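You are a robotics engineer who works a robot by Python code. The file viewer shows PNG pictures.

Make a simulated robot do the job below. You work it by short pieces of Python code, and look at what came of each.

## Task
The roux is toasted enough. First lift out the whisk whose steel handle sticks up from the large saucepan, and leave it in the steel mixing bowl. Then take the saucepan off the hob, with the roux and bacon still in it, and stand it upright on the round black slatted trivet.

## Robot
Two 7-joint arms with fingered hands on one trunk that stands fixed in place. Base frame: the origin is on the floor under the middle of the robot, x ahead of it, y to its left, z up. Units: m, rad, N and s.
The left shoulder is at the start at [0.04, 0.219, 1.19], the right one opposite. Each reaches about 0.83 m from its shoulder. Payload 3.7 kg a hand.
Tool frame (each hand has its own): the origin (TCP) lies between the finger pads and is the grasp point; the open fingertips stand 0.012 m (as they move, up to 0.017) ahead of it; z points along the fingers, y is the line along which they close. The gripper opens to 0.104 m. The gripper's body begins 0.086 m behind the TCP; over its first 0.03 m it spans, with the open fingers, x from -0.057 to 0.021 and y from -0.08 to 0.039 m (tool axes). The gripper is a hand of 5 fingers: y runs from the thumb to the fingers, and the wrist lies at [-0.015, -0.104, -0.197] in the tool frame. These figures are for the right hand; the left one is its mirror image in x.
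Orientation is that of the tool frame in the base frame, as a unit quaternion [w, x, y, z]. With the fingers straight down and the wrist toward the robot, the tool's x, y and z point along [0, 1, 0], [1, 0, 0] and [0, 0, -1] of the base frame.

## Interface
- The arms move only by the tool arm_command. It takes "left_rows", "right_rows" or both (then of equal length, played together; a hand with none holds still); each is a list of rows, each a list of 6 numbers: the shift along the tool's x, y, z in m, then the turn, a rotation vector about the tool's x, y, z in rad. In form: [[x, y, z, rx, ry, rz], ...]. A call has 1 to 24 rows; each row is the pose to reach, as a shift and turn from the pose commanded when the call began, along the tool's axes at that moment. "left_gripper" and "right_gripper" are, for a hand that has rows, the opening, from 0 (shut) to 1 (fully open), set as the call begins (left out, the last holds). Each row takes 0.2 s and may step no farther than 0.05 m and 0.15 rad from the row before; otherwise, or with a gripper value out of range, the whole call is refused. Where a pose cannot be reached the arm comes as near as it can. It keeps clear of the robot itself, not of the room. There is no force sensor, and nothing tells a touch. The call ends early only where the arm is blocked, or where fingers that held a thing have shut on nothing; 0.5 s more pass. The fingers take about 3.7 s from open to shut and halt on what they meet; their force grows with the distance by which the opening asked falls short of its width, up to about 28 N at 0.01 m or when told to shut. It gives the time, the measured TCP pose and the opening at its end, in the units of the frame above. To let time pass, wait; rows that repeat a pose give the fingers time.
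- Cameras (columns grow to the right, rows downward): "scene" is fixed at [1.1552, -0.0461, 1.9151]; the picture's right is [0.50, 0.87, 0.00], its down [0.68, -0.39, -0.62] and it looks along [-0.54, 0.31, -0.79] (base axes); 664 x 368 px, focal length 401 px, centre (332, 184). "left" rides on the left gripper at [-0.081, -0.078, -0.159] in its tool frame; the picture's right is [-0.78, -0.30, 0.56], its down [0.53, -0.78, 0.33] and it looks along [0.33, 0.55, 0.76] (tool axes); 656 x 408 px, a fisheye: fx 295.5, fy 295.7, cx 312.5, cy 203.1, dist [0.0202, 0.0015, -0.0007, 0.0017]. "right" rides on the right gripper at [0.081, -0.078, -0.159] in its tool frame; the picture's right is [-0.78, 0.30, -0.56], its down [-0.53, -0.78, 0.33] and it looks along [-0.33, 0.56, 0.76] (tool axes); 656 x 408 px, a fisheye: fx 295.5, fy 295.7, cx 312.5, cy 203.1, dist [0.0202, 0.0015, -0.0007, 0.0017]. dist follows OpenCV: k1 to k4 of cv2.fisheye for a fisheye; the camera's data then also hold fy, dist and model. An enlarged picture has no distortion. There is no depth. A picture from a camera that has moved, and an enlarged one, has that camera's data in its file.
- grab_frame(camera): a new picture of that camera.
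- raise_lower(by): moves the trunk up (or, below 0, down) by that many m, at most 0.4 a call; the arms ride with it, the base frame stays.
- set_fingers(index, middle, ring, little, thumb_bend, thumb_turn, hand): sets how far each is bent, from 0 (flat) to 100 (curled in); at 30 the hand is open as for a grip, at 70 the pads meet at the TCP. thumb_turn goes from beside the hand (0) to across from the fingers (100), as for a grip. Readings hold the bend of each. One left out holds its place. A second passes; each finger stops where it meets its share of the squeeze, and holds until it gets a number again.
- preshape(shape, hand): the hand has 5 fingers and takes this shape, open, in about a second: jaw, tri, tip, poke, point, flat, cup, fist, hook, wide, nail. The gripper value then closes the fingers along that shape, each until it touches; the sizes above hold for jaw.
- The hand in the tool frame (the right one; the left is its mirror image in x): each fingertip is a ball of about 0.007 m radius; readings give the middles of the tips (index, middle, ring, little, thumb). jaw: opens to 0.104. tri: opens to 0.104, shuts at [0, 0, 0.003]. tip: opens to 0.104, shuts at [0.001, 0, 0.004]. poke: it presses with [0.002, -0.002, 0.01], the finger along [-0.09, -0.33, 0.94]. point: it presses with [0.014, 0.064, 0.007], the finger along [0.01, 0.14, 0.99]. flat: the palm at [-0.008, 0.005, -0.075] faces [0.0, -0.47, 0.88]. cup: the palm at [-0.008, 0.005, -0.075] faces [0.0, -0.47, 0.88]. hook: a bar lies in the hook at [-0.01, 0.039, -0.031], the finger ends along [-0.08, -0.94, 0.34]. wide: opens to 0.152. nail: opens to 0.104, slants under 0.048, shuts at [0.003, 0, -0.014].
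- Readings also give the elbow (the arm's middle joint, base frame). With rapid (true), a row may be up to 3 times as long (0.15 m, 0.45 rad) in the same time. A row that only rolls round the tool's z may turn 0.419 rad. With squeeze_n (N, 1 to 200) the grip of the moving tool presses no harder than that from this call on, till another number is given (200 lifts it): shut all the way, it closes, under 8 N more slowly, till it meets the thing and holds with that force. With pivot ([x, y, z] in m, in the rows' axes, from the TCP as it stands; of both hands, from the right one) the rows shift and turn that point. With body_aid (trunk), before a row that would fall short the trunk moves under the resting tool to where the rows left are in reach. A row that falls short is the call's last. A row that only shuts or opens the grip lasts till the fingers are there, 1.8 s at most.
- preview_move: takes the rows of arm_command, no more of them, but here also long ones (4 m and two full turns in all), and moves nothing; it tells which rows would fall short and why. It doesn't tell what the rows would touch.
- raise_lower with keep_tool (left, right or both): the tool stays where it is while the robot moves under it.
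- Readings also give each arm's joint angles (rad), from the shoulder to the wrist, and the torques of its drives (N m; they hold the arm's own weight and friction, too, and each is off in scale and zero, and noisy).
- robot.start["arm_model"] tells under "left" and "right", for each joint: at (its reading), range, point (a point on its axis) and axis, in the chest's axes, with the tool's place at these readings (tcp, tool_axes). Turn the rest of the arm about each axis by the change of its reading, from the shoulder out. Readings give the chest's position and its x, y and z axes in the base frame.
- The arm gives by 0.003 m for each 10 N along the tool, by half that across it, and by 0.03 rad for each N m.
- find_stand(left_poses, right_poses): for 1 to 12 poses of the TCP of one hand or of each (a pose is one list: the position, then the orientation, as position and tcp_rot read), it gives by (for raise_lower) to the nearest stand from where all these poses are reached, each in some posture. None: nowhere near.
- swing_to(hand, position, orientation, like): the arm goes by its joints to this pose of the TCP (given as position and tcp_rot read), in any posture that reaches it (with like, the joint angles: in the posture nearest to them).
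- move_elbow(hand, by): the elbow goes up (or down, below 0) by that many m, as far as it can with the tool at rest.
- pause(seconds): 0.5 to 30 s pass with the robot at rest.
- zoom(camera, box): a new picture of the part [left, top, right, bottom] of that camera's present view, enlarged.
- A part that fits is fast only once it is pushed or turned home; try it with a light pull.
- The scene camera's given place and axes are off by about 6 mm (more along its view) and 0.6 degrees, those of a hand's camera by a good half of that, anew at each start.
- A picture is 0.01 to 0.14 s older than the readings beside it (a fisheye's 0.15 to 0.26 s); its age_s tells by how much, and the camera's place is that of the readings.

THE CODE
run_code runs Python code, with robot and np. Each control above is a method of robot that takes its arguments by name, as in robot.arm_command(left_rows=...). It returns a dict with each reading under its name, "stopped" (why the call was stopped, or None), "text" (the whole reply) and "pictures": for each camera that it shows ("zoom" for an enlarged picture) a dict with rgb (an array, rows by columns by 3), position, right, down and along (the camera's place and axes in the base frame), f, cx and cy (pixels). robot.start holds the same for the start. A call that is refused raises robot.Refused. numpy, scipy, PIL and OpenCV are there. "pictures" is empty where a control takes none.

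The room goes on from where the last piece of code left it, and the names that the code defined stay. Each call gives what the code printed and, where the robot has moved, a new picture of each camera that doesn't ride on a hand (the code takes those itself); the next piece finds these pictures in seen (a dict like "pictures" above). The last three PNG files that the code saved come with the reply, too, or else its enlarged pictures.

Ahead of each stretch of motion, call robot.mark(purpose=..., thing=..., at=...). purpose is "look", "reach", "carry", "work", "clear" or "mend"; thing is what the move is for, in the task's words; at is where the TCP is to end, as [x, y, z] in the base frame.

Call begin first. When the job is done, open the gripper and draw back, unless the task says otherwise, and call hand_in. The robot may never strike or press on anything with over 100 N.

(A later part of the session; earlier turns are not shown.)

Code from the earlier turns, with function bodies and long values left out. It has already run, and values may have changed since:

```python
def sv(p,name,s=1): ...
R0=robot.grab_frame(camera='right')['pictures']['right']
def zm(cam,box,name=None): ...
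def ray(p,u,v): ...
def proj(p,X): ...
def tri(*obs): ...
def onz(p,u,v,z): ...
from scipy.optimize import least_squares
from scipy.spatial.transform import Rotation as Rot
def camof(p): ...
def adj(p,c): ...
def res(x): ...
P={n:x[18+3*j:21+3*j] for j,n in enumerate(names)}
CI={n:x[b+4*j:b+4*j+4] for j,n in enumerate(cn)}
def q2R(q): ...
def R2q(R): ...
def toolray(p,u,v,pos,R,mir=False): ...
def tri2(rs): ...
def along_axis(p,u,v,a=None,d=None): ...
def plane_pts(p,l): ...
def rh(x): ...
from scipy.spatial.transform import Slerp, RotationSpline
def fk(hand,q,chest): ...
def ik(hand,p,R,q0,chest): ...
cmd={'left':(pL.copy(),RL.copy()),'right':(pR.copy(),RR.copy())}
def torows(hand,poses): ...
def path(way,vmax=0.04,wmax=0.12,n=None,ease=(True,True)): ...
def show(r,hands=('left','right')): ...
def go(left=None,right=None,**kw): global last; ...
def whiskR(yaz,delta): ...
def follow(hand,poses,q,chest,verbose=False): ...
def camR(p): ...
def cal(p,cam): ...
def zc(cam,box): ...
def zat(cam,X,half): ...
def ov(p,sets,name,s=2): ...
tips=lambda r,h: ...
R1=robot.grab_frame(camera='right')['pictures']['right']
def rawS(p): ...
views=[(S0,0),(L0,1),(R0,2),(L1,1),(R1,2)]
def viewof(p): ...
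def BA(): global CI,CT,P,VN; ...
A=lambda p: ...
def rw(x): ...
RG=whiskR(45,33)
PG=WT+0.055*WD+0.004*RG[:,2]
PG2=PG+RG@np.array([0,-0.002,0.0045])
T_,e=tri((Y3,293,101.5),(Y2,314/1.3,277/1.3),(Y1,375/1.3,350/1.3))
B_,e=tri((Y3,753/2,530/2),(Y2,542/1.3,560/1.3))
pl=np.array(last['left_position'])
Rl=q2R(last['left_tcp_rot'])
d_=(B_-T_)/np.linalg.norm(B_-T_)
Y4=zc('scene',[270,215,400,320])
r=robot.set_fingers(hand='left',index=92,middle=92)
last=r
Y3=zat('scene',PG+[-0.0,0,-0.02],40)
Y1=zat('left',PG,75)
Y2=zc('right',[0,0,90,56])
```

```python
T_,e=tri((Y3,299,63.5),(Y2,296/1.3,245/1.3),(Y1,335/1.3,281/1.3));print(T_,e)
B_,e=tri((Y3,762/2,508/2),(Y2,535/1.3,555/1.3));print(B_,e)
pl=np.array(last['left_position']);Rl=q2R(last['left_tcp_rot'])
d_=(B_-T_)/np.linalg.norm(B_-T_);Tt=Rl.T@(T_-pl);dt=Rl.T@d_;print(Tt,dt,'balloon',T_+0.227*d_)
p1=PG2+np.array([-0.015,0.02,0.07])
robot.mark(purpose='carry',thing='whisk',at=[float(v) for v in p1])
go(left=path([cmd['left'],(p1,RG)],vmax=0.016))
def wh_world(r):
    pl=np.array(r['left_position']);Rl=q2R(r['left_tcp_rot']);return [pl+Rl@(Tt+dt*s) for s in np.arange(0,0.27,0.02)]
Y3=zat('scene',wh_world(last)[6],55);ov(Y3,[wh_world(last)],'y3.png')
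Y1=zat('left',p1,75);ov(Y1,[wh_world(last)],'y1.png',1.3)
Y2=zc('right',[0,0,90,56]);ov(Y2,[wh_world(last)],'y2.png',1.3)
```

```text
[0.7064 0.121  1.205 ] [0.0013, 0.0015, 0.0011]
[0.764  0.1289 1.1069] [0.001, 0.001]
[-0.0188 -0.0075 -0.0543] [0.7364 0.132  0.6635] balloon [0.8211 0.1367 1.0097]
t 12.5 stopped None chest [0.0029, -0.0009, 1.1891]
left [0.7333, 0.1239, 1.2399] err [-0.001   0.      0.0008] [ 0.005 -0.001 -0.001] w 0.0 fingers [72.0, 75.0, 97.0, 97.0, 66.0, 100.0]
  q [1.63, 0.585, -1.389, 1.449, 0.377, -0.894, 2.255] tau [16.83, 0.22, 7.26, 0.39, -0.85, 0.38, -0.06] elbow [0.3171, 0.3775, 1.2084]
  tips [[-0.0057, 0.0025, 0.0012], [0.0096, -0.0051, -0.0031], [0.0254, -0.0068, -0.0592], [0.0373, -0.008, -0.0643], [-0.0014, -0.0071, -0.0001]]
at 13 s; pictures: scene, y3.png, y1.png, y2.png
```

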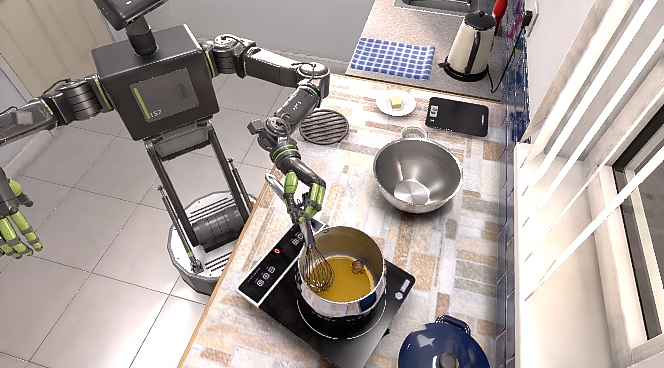

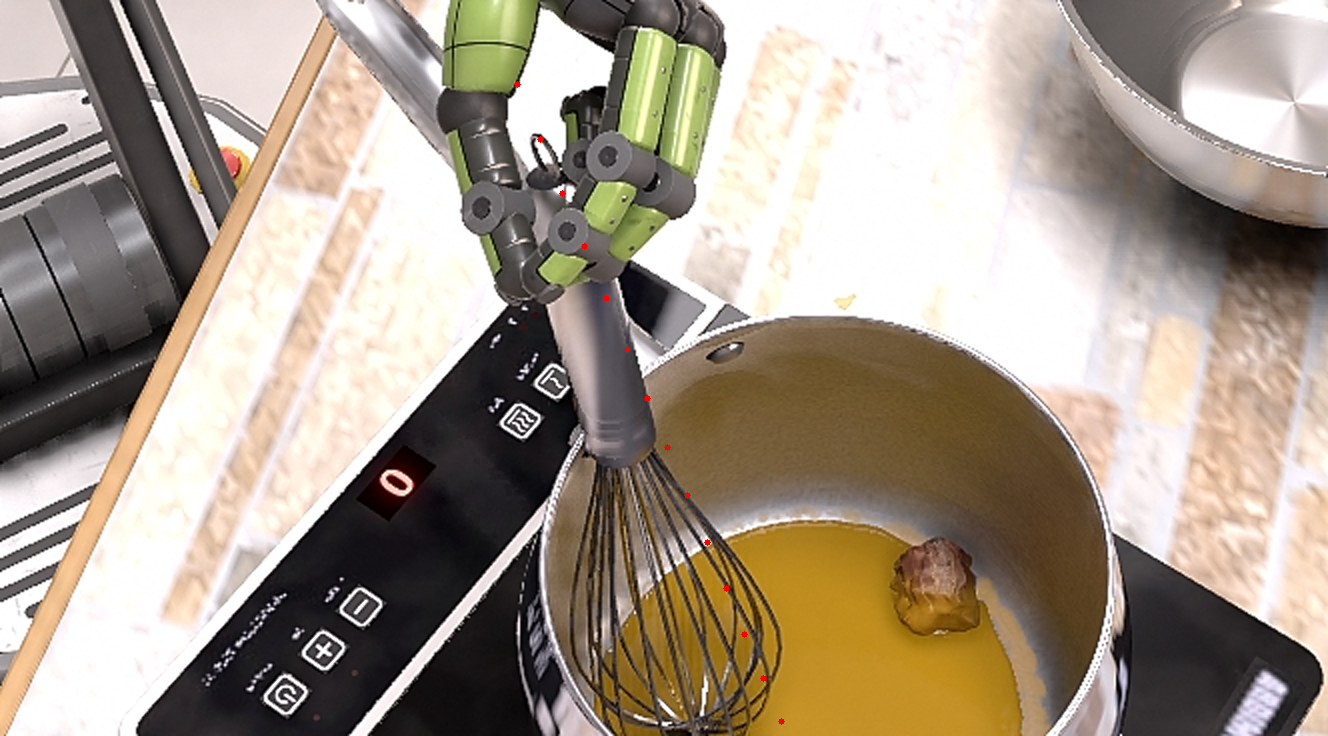

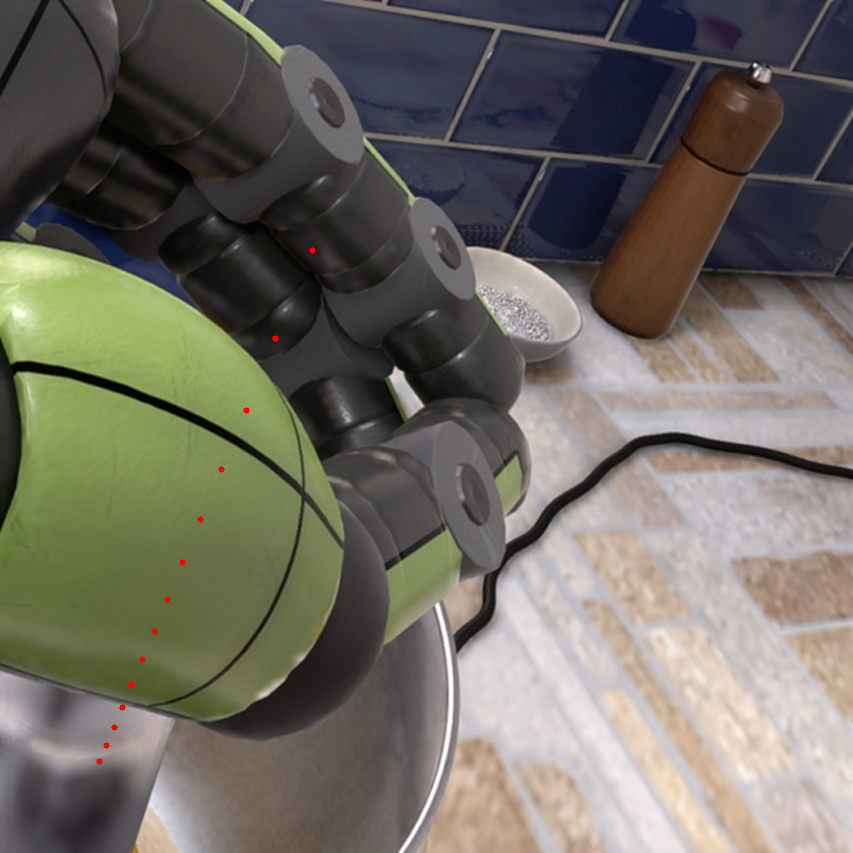

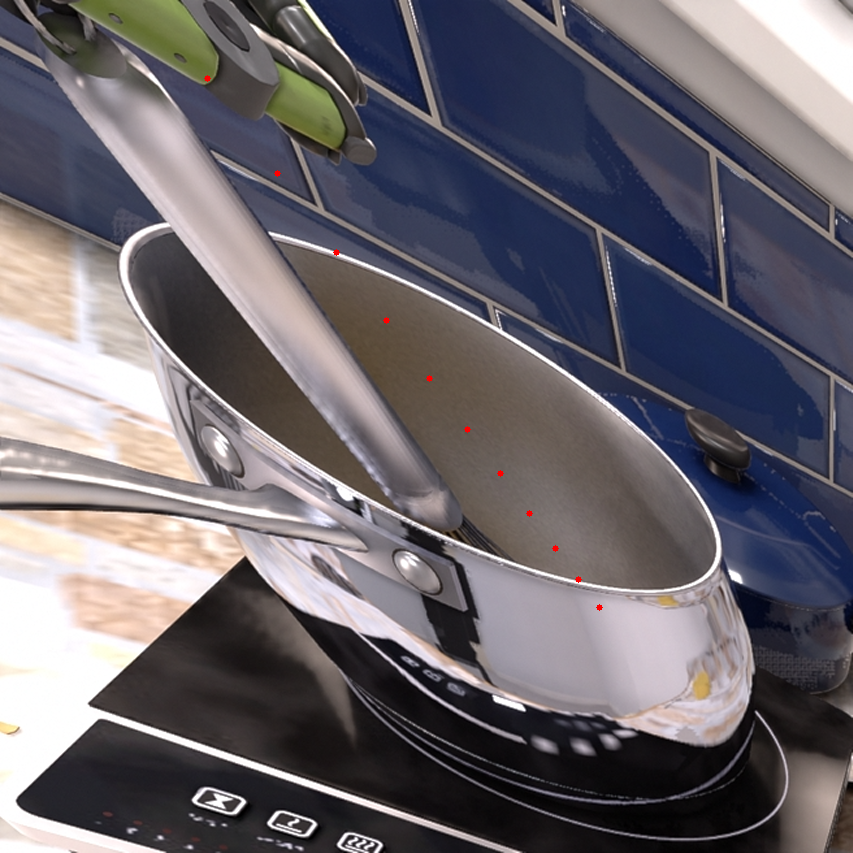

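```python
Y3=zc('scene',[240,180,420,320]);ov(Y3,[],'y3.png')
r=robot.grab_frame(camera='left');sv(r['pictures']['left'],'l2.png',2)
Y2=zc('right',[0,0,90,56]);ov(Y2,[],'y2.png',1.3)
```

```text
at 13 s; pictures: y3.png, l2.png, y2.png
```

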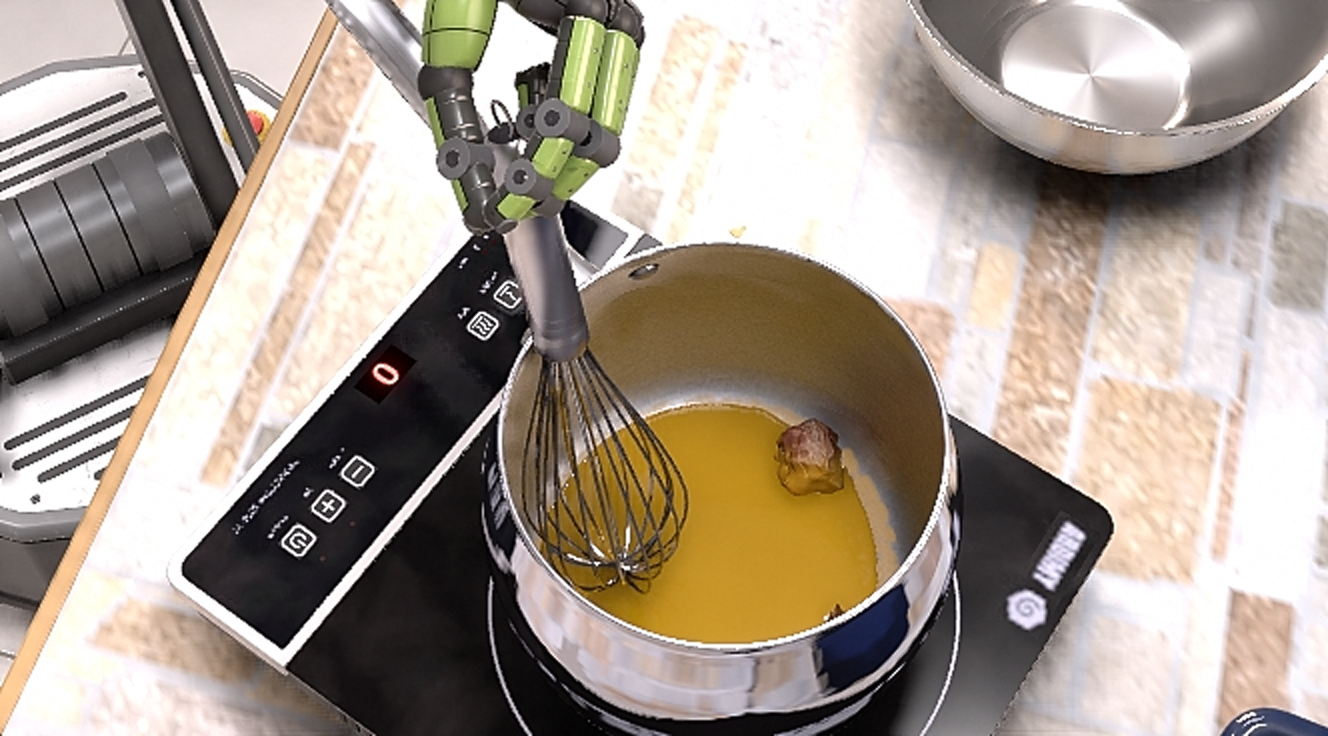

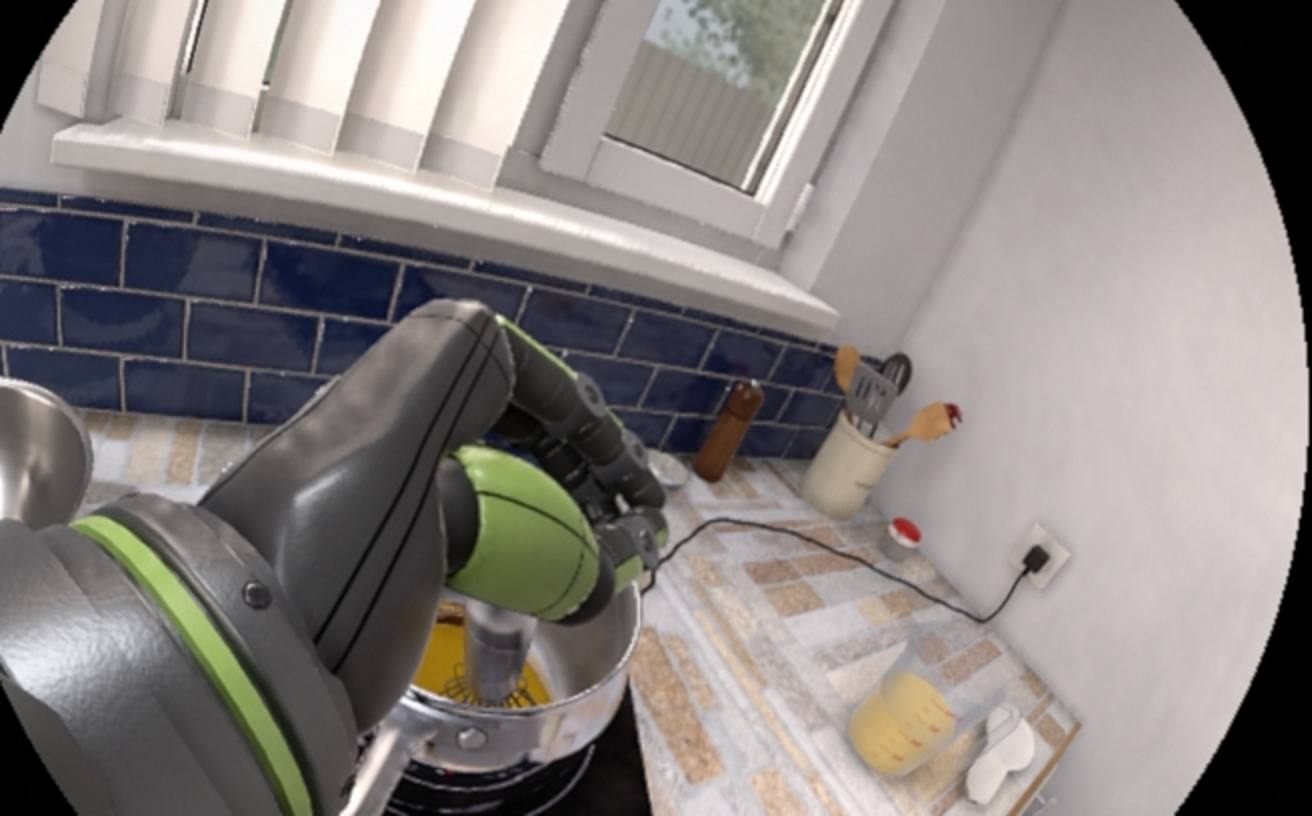

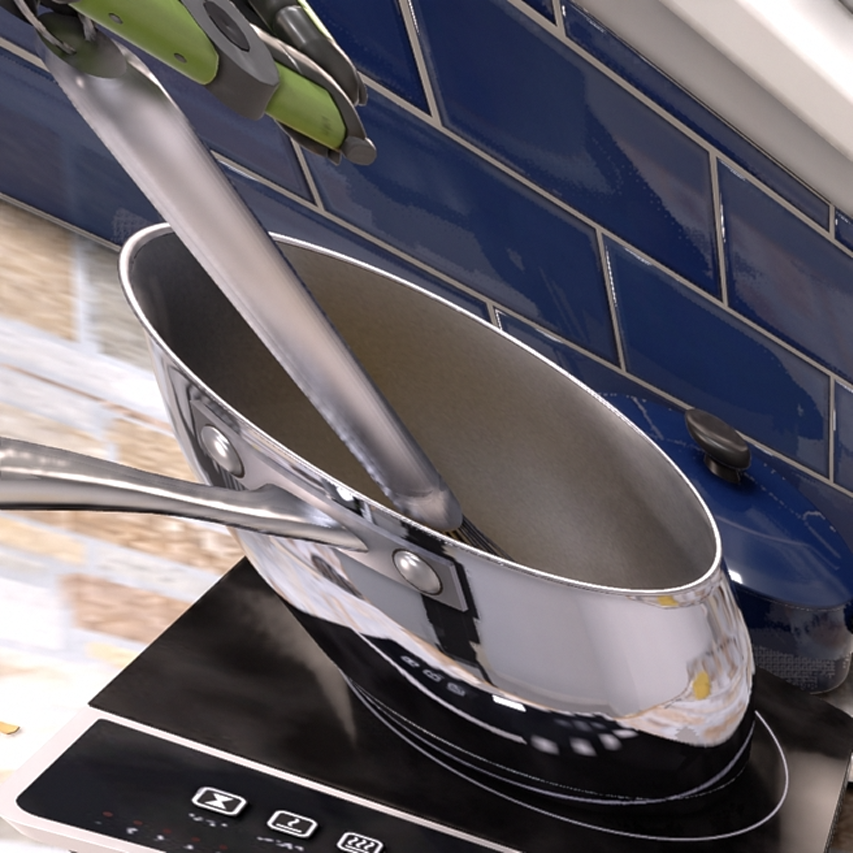

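```python
Y1=zc('left',[200,280,320,390]);ov(Y1,[],'y1.png',1.3)
Y4=zc('scene',[280,185,350,255]);
T_,e=tri((Y3,503/2,133/2),(Y2,86/1.3,48/1.3));print(T_,e)
B_,e=tri((Y3,562/2,345/2),(Y2,428/1.3,510/1.3));print(B_,e)
pl=np.array(last['left_position']);Rl=q2R(last['left_tcp_rot'])
d_=(B_-T_)/np.linalg.norm(B_-T_);print(np.linalg.norm(B_-T_),d_,Rl.T@(T_-pl),Rl.T@d_,'balloon',T_+0.227*d_)
rim=np.array([CI['pan'][:3]+0.094*np.array([np.cos(a),np.sin(a),0]) for a in np.linspace(0,2*np.pi,360)])
dd=np.linalg.norm(np.cross(rim-T_,d_),axis=1);k=dd.argmin();print('rim dist',dd[k],k,(rim[k]-T_)@d_)
ax=[T_+d_*s for s in np.arange(0,0.27,0.02)]
ov(Y1,[ax,rim[::10]],'y1.png',1.3);ov(Y4,[ax],'y4.png');ov(Y3,[ax,rim[::10]],'y3.png')
```

```text
[0.6918 0.1453 1.2238] [0.001, 0.001]
[0.7335 0.1451 1.1158] [0.0012, 0.0012]
0.11577102400860081 [ 0.3602 -0.0017 -0.9329] [ 0.0282 -0.0185 -0.0361] [ 0.7792 -0.0355  0.6257] balloon [0.7736 0.1449 1.012 ]
rim dist 0.013030124460954202 210 0.11363377505060002
at 13 s; pictures: y1.png, y4.png, y3.png
```

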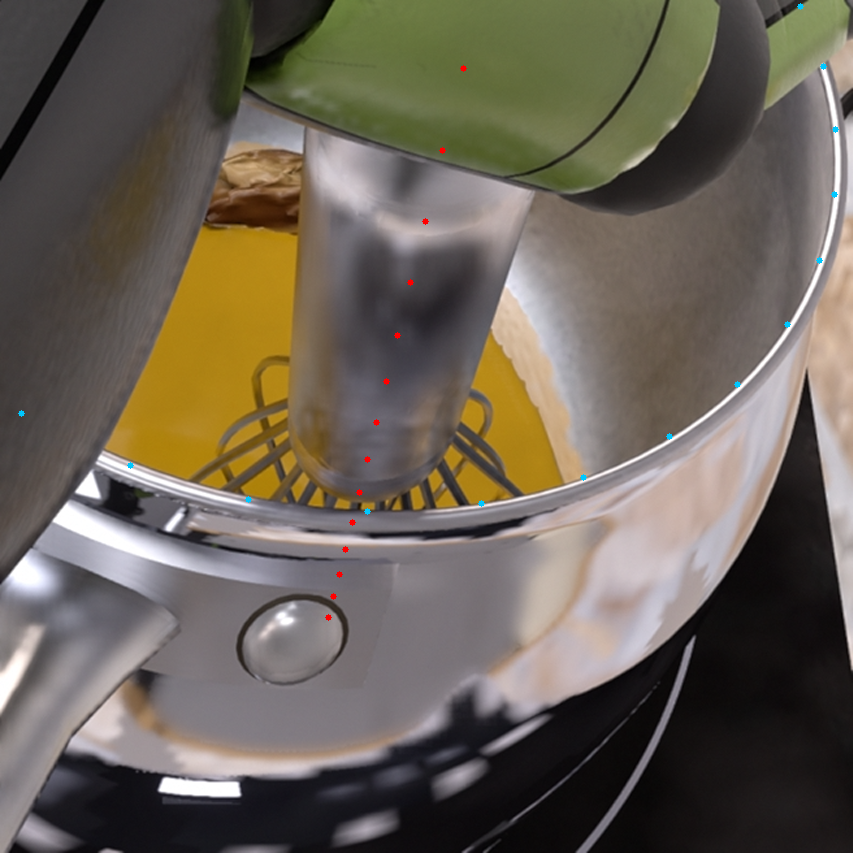

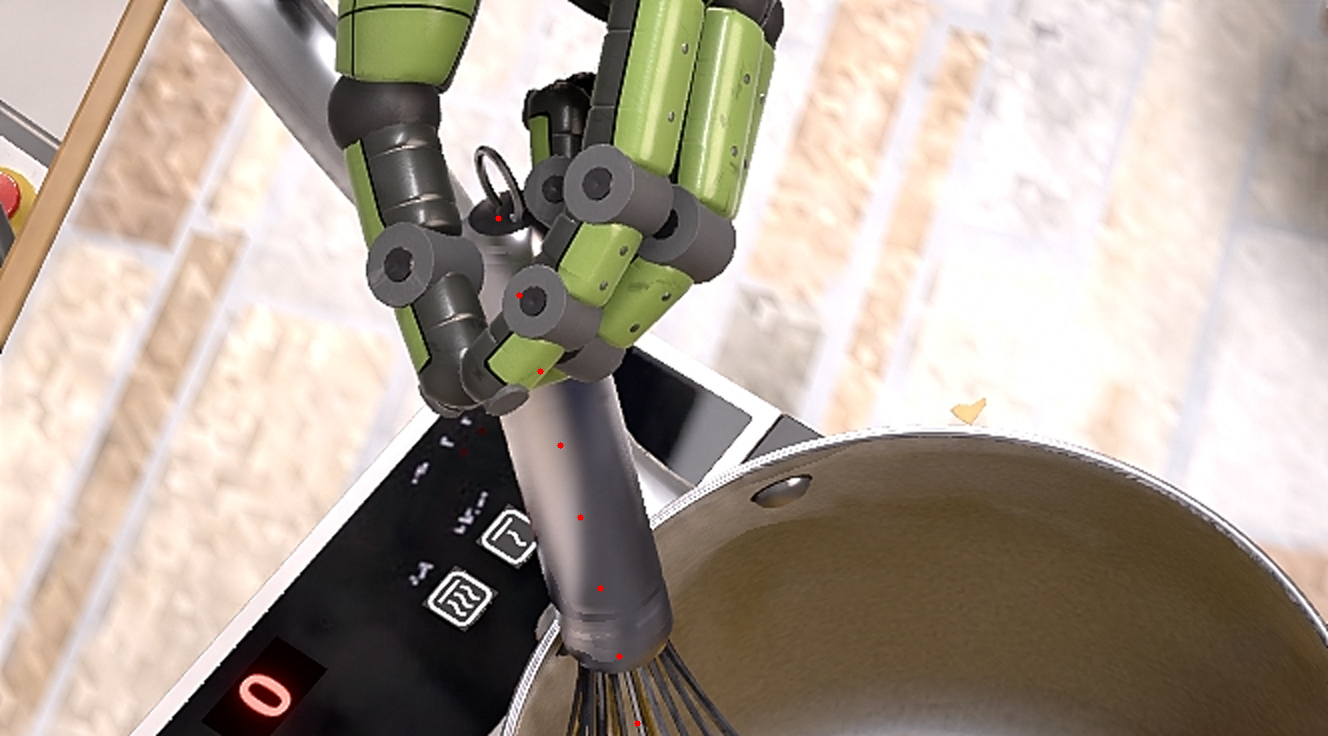

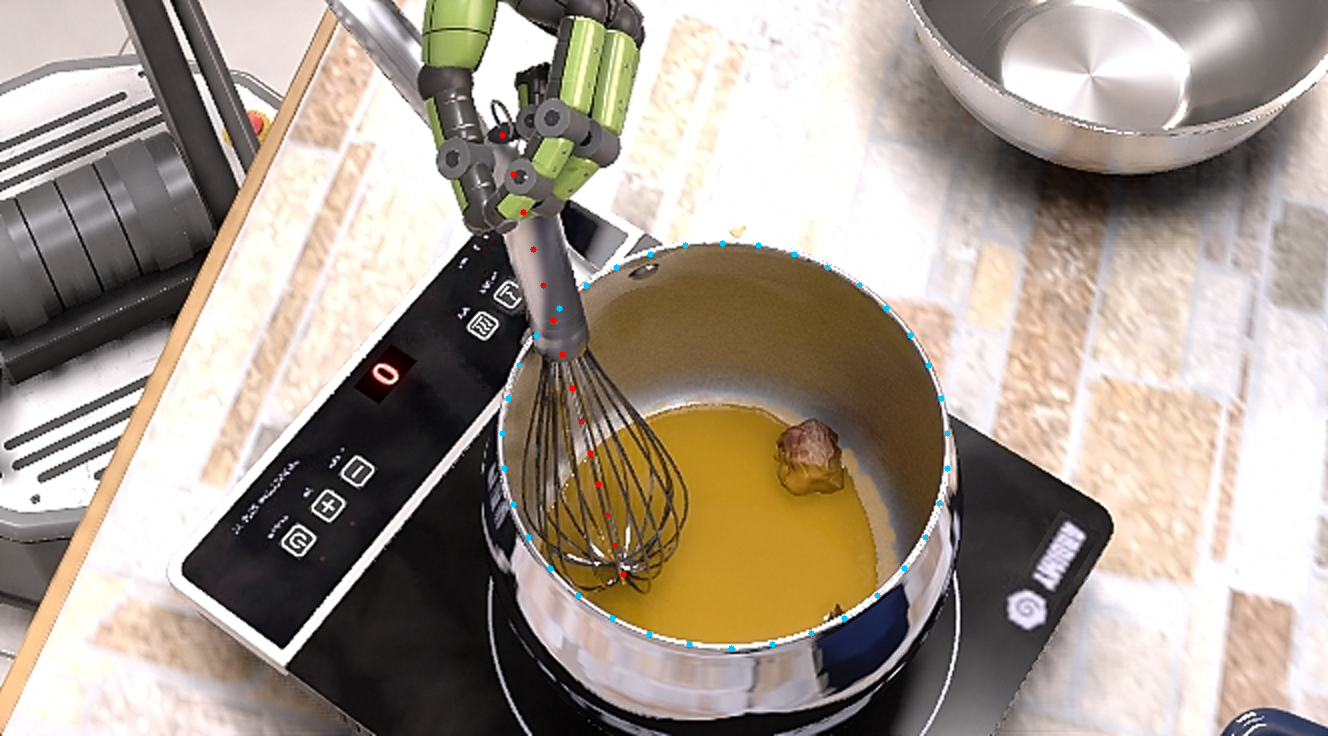

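```python
WT=T_.copy();WD=d_.copy()
RG=whiskR(3,8);PG=WT+0.048*WD-0.002*RG[:,2]
PRE=PG-0.075*RG[:,2]+[0,0,0.02]
p0,R0_=cmd['left'];sl=Slerp([0,1],Rot.from_matrix([R0_,RG]))
pa=path([cmd['left'],(p0+[-0.008,0.012,0.038],sl(0.08).as_matrix()),(np.array([0.718,0.195,1.27]),sl(0.6).as_matrix()),(PRE,RG)],vmax=0.022,wmax=0.11)
def seg(a,b,r,n=5):return [(np.array(a)+(np.array(b)-np.array(a))*t,r) for t in np.linspace(0,1,n)]
hm=seg([0,-0.022,-0.10],[0,-0.029,-0.05],0.013)+seg([0,-0.029,-0.05],[0,-0.02,-0.02],0.01)+seg([0,-0.02,-0.02],[0,-0.007,0],0.01)+seg([0.01,-0.005,-0.003],[0.01,0.025,-0.033],0.009)+seg([0.026,-0.005,-0.045],[0.027,0.022,-0.035],0.009)+seg([0.04,-0.005,-0.05],[0.043,0.018,-0.045],0.009)
for p,R in [cmd['left']]+pa:
    m=1
    for c,r_ in hm:
        X=p+R@c;s_=np.clip((X-WT)@WD,-0.008,0.12);m=min(m,np.linalg.norm(X-WT-s_*WD)-r_-(0.012 if s_>0.004 else 0.008))
    print(p.round(3),round(m,4))
t=robot.preview_move(left_rows=torows('left',pa+[(PG,RG)]))['text'];print(t)
```

```text
[0.734 0.124 1.239] -0.0025
[0.733 0.125 1.245] 0.0001
[0.731 0.128 1.257] 0.009
[0.727 0.133 1.273] 0.0239
[0.725 0.142 1.284] 0.0358
[0.723 0.154 1.289] 0.0405
[0.722 0.168 1.288] 0.0438
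[0.72  0.181 1.282] 0.046
[0.718 0.194 1.271] 0.0461
[0.715 0.203 1.258] 0.0464
[0.711 0.211 1.241] 0.0486
[0.706 0.216 1.225] 0.0487
[0.703 0.22  1.213] 0.052
[0.702 0.221 1.208] 0.0539
every row is in reach
left fingertips at the last pose, as now bent (base frame): [[0.71, 0.146, 1.186], [0.708, 0.151, 1.169], [0.706, 0.208, 1.16], [0.708, 0.215, 1.149], [0.702, 0.147, 1.178]]
at 13 s; pictures: scene
```

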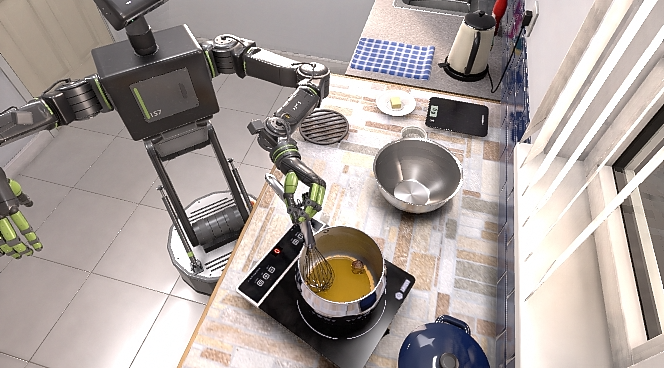

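```python
pe=np.array([0.718,0.165,1.295])
robot.mark(purpose='mend',thing='whisk',at=[float(v) for v in pe])
go(left=path([cmd['left'],(p0+[-0.008,0.010,0.036],sl(0.08).as_matrix()),(pe,sl(0.35).as_matrix())],vmax=0.02))
Y3=zc('scene',[240,180,420,320]);ov(Y3,[ax],'y3.png')
r=robot.grab_frame(camera='left');sv(r['pictures']['left'],'l2.png',2)
Y2=zc('right',[0,0,90,56]);ov(Y2,[ax],'y2.png',1.3)
```

```text
t 15.7 stopped None chest [0.0035, -0.0007, 1.188]
left [0.716, 0.1653, 1.2958] err [-0.002   0.0003  0.0008] [ 0.002  0.003 -0.001] w 0.0 fingers [72.0, 75.0, 96.0, 97.0, 66.0, 100.0]
  q [1.747, 0.764, -1.449, 1.375, 0.89, -0.429, 1.878] tau [15.17, -0.71, 7.9, -0.05, -0.4, 0.77, -0.04] elbow [0.2812, 0.426, 1.2345]
  tips [[-0.0057, 0.0025, 0.0012], [0.0096, -0.0051, -0.0031], [0.0254, -0.0068, -0.0592], [0.0373, -0.008, -0.0643], [-0.0014, -0.0071, -0.0001]]
at 16 s; pictures: scene, y3.png, l2.png, y2.png
```

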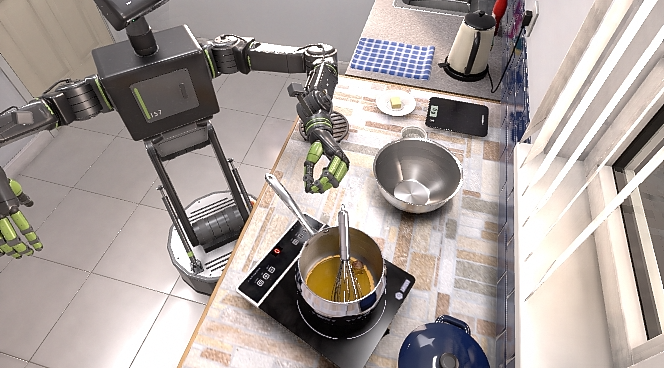

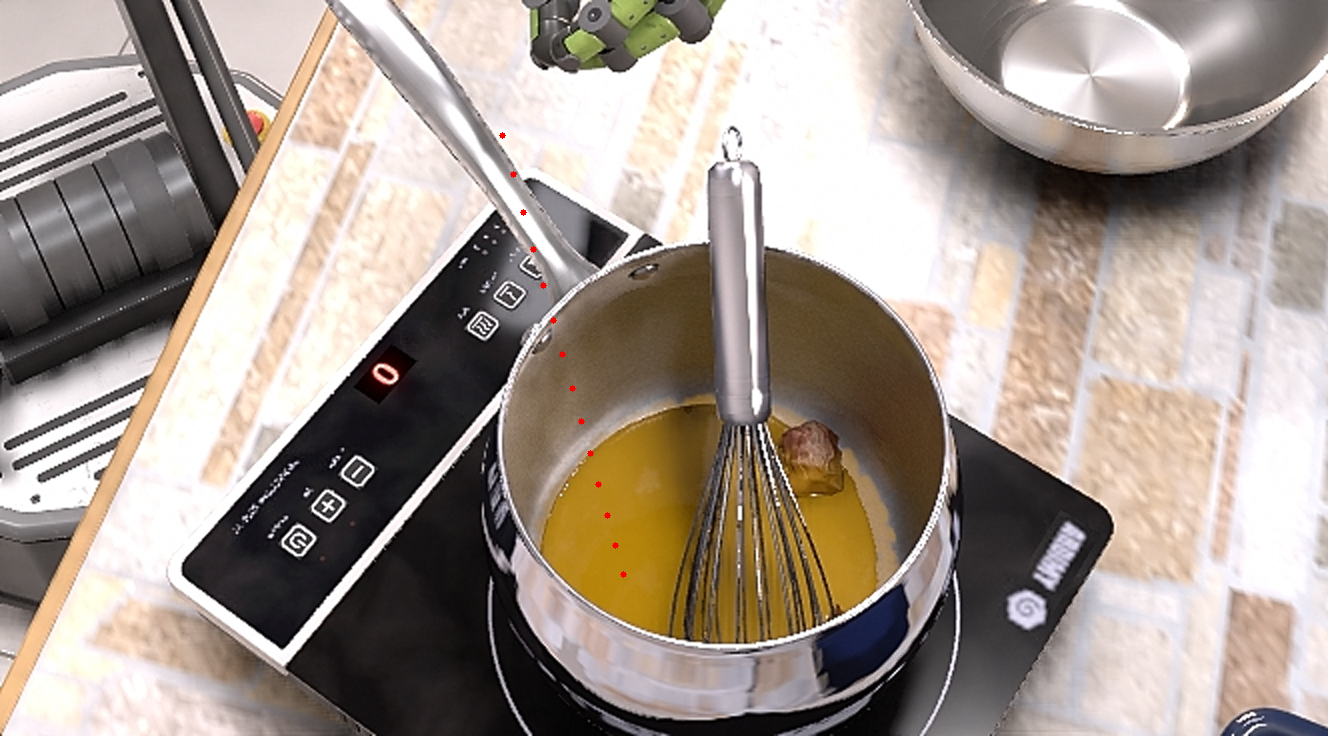

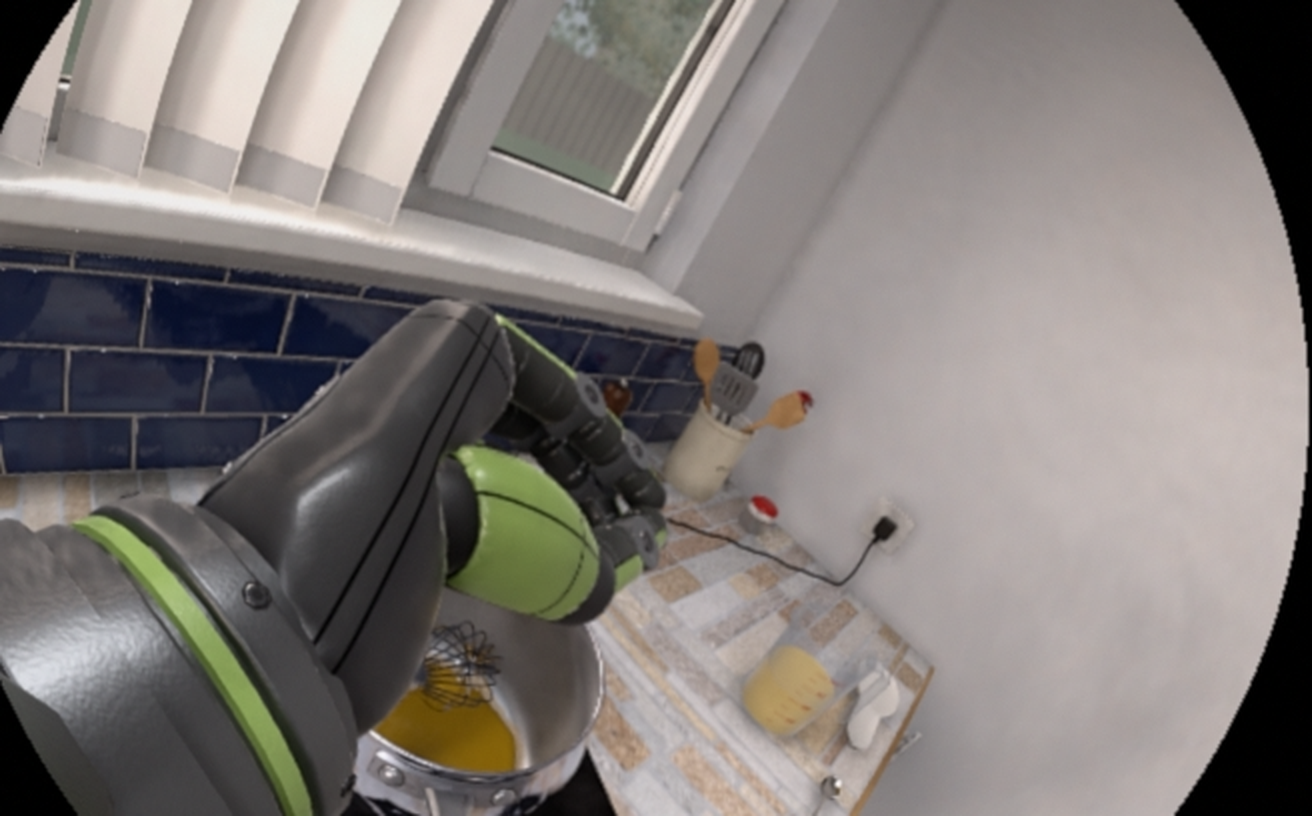

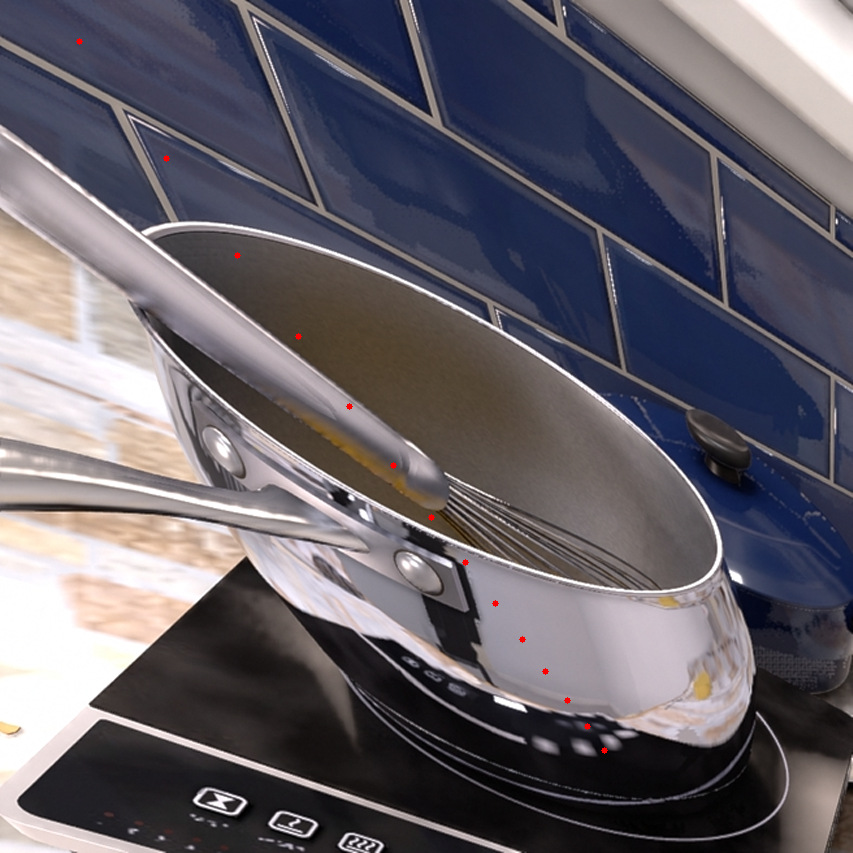

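```python
Y3=zc('scene',[290,195,400,305]);ov(Y3,[],'y3.png')
Y2=zc('right',[0,40,40,130]);ov(Y2,[],'y2.png',1.5)
Y1=zc('left',[170,280,310,408]);ov(Y1,[],'y1.png',1.3)
```

```text
at 16 s; pictures: y3.png, y2.png, y1.png
```

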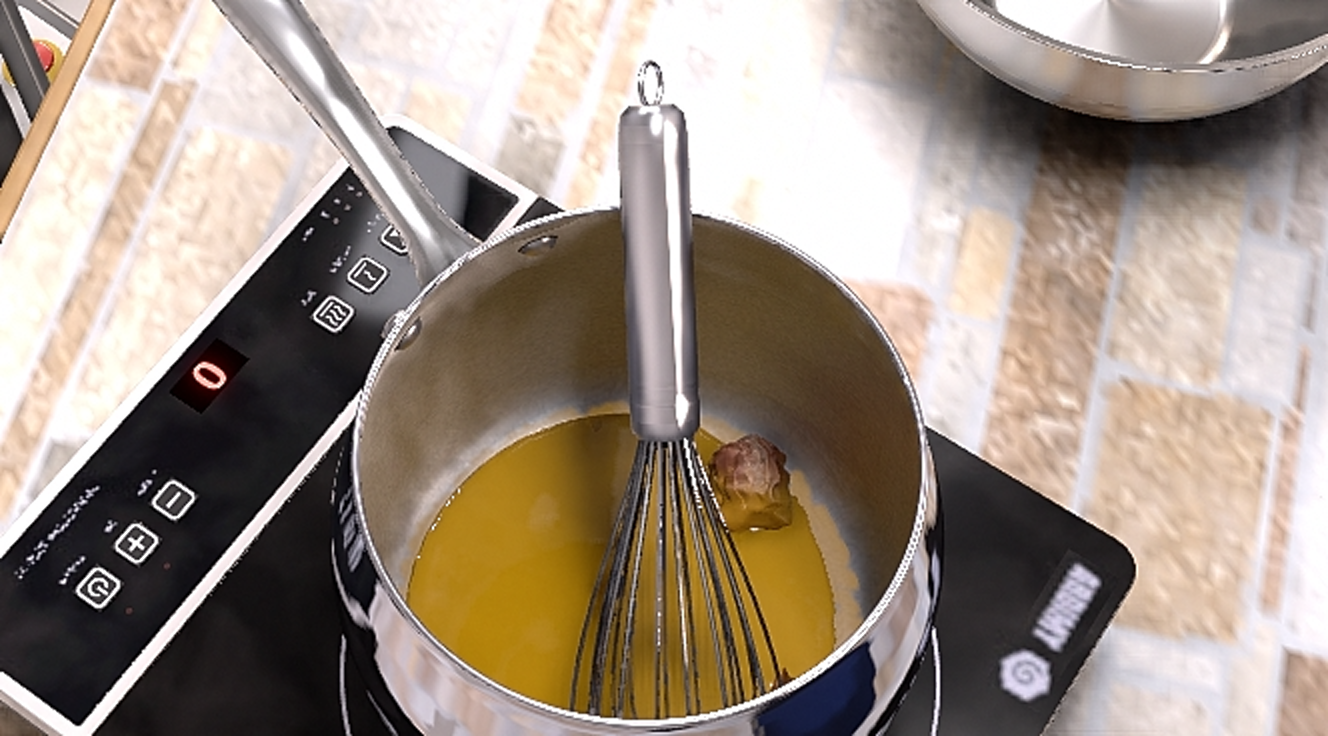

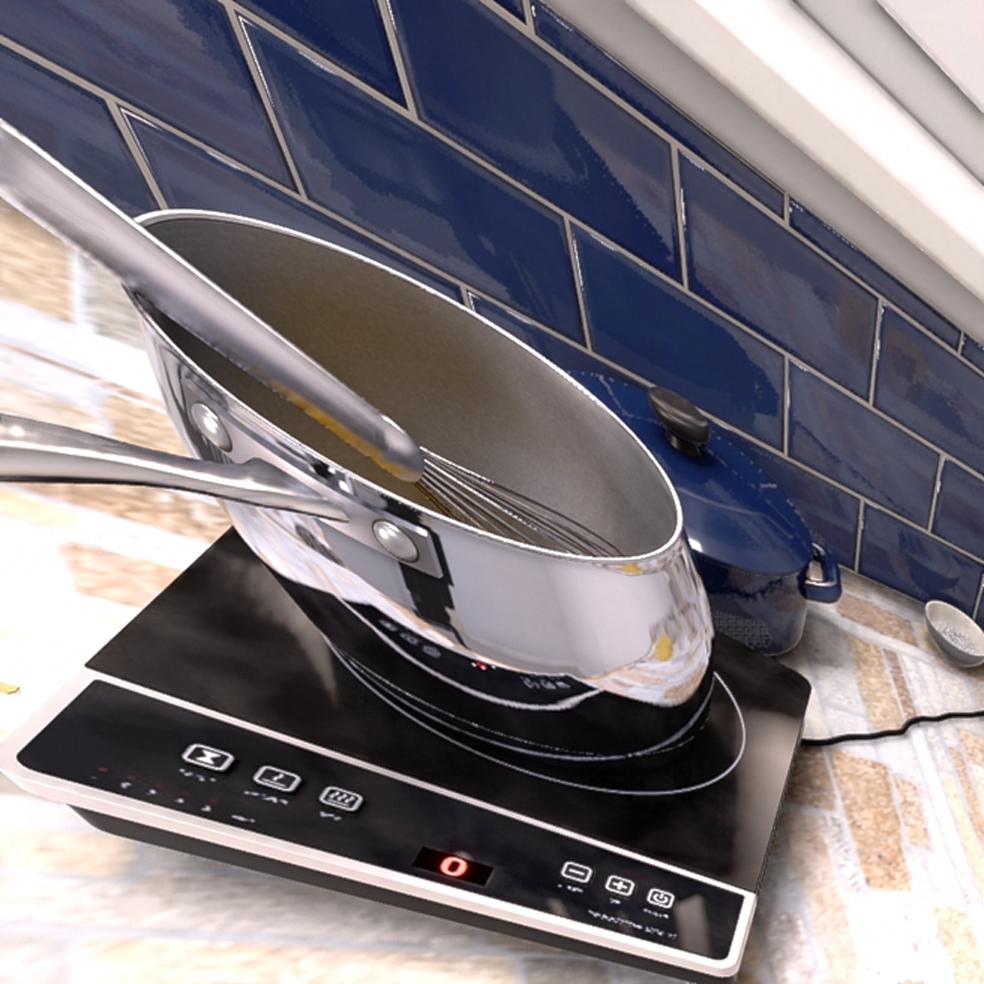

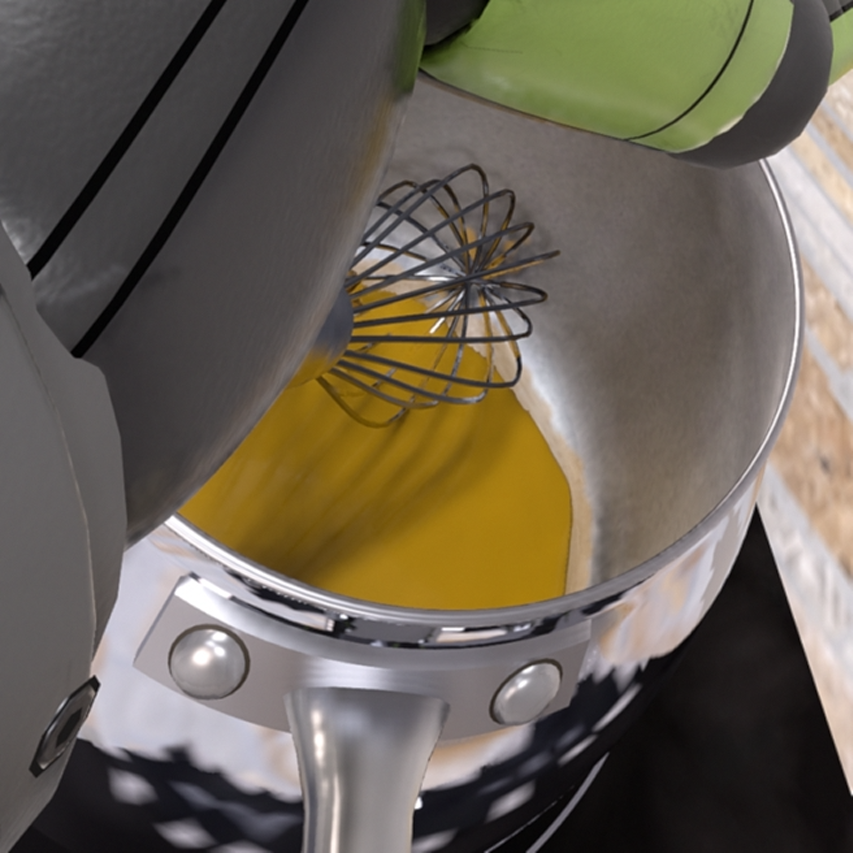

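```python
def fitwhisk(sils,marks,T0,d0):
    rs=[ray(p,u/s,v/s) for p,s,l in sils for u,v in l];ms=[(ray(p,u/s,v/s),t) for p,s,u,v,t in marks]
    def f(x):
        a=x[:3];d=x[3:]/np.linalg.norm(x[3:])
        r=[abs(np.dot(a-o,np.cross(d,e))/np.linalg.norm(np.cross(d,e)))-0.0122 for o,e in rs]
        for (o,e),t in ms:r+=list(0.7*np.cross(a+t*d-o,e))
        return r+[np.linalg.norm(x[3:])-1]
    s=least_squares(f,np.concatenate([T0,d0]));print('fit max',np.abs(s.fun).max().round(4))
    return s.x[:3],s.x[3:]/np.linalg.norm(s.x[3:])
WT,WD=fitwhisk([(Y3,2,[(619,160),(624,260),(629,360),(689,160),(693,260),(697,360)]),(Y2,1.5,[(30,142),(135,220),(300,350),(30,216),(120,276),(260,385)])],
 [(Y3,2,652,107,0),(Y1,1.3,472,282,0.259),(Y3,2,666,438,0.12)],[0.69,0.25,1.15],[0.7,-0.4,-0.6])
print(WT,WD,'az',np.degrees(np.arctan2(WD[1],WD[0])),'dep',np.degrees(np.arcsin(-WD[2])),'balloon',WT+0.227*WD)
dd=np.linalg.norm(np.cross(rim-WT,WD),axis=1);k=dd.argmin();print('rim dist',dd[k],k,(rim[k]-WT)@WD)
print(proj(Y1,[P['rivL'],P['rivR']])*1.3)
```

```text
fit max 0.0018
[0.7052 0.2479 1.1509] [ 0.6966 -0.3486 -0.627 ] az -26.58212381162193 dep 38.83245949097081 balloon [0.8634 0.1688 1.0086]
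rim dist 0.015846019870165148 146 0.03987413603115717
[[190.652  672.4369]
 [514.5791 700.8687]]
at 16 s; pictures: none, as the robot has not moved
```

```python
L2=robot.grab_frame(camera='left')['pictures']['left'];views.append((L2,1))
X6=zm('left',[170,280,310,408]);X7=zm('left',[340,230,480,408],'x7.png')
R2=robot.grab_frame(camera='right')['pictures']['right']
X8=zm('right',[0,40,40,130]);X9=zm('scene',[290,195,400,305])
print(R2['position'],R1['position'],R0['position'])
def axialR(d):
    z=d/np.linalg.norm(d);x=np.cross([0,0,1],z);x/=np.linalg.norm(x);y=np.cross(z,x);return np.stack([x,y,z],1)
RG=axialR(WD);PG=WT+0.019*WD;PRE=PG-0.07*WD
p0,R0_=cmd['left'];sl=Slerp([0,1],Rot.from_matrix([R0_,RG]))
pa=path([cmd['left'],(np.array([0.668,0.24,1.245]),sl(0.7).as_matrix()),(PRE,RG)],vmax=0.03,wmax=0.13)
print(RG,len(pa));follow('left',pa+[(PG,RG)],np.array(last['left_joint angles']),np.array(last['chest position']),True)
print(robot.preview_move(left_rows=torows('left',pa+[(PG,RG)]))['text'])
```

```text
[ 0.4225 -0.2583  1.4225] [ 0.4228 -0.2575  1.4221] [ 0.4204 -0.255   1.4224]
[[ 0.4475  0.5608  0.6966]
 [ 0.8943 -0.2806 -0.3486]
 [-0.      0.779  -0.627 ]] 12
[0.715 0.169 1.294] [ 1.75  0.78 -1.46  1.38  0.89 -0.41  1.85] 0.0 elb [0.28 0.43 1.23] wr [0.52 0.28 1.31]
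[0.709 0.176 1.293] [ 1.77  0.81 -1.5   1.4   0.91 -0.39  1.78] 0.0 elb [0.27 0.43 1.24] wr [0.52 0.29 1.31]
[0.7   0.186 1.29 ] [ 1.8   0.85 -1.55  1.43  0.93 -0.35  1.68] 0.0 elb [0.26 0.44 1.24] wr [0.51 0.3  1.31]
[0.691 0.198 1.286] [ 1.85  0.89 -1.61  1.47  0.96 -0.31  1.56] 0.0 elb [0.25 0.45 1.25] wr [0.5  0.31 1.31]
[0.682 0.209 1.279] [ 1.89  0.93 -1.68  1.49  0.99 -0.26  1.45] 0.0 elb [0.24 0.46 1.25] wr [0.49 0.32 1.3 ]
[0.676 0.22  1.271] [ 1.94  0.97 -1.76  1.52  1.01 -0.21  1.34] 0.0 elb [0.23 0.47 1.26] wr [0.49 0.33 1.3 ]
[0.671 0.231 1.259] [ 1.99  0.99 -1.85  1.53  1.   -0.15  1.24] 0.0 elb [0.22 0.47 1.26] wr [0.48 0.35 1.29]
[0.668 0.241 1.244] [ 2.01  1.01 -1.91  1.54  0.96 -0.09  1.17] 0.0 elb [0.21 0.48 1.26] wr [0.48 0.36 1.28]
[0.667 0.25  1.224] [ 1.99  1.03 -1.94  1.55  0.89 -0.05  1.11] 0.0 elb [0.21 0.48 1.26] wr [0.48 0.36 1.26]
[0.668 0.258 1.204] [ 1.94  1.05 -1.92  1.54  0.82 -0.01  1.04] 0.0 elb [0.21 0.48 1.25] wr [0.48 0.37 1.24]
[0.669 0.263 1.19 ] [ 1.9   1.06 -1.91  1.54  0.78  0.01  0.99] 0.0 elb [0.21 0.48 1.24] wr [0.48 0.38 1.23]
[0.67  0.266 1.183] [ 1.88  1.06 -1.9   1.53  0.76  0.02  0.97] 0.0 elb [0.21 0.49 1.24] wr [0.48 0.38 1.23]
[0.718 0.241 1.139] [ 1.63  0.9  -1.7   1.33  0.74  0.05  0.89] 0.0 elb [0.25 0.45 1.2 ] wr [0.53 0.35 1.18]
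every row is in reach
left fingertips at the last pose, as now bent (base frame): [[0.718, 0.235, 1.141], [0.718, 0.253, 1.137], [0.685, 0.286, 1.17], [0.686, 0.299, 1.173], [0.714, 0.242, 1.134]]
at 16 s; pictures: scene, x7.png
```

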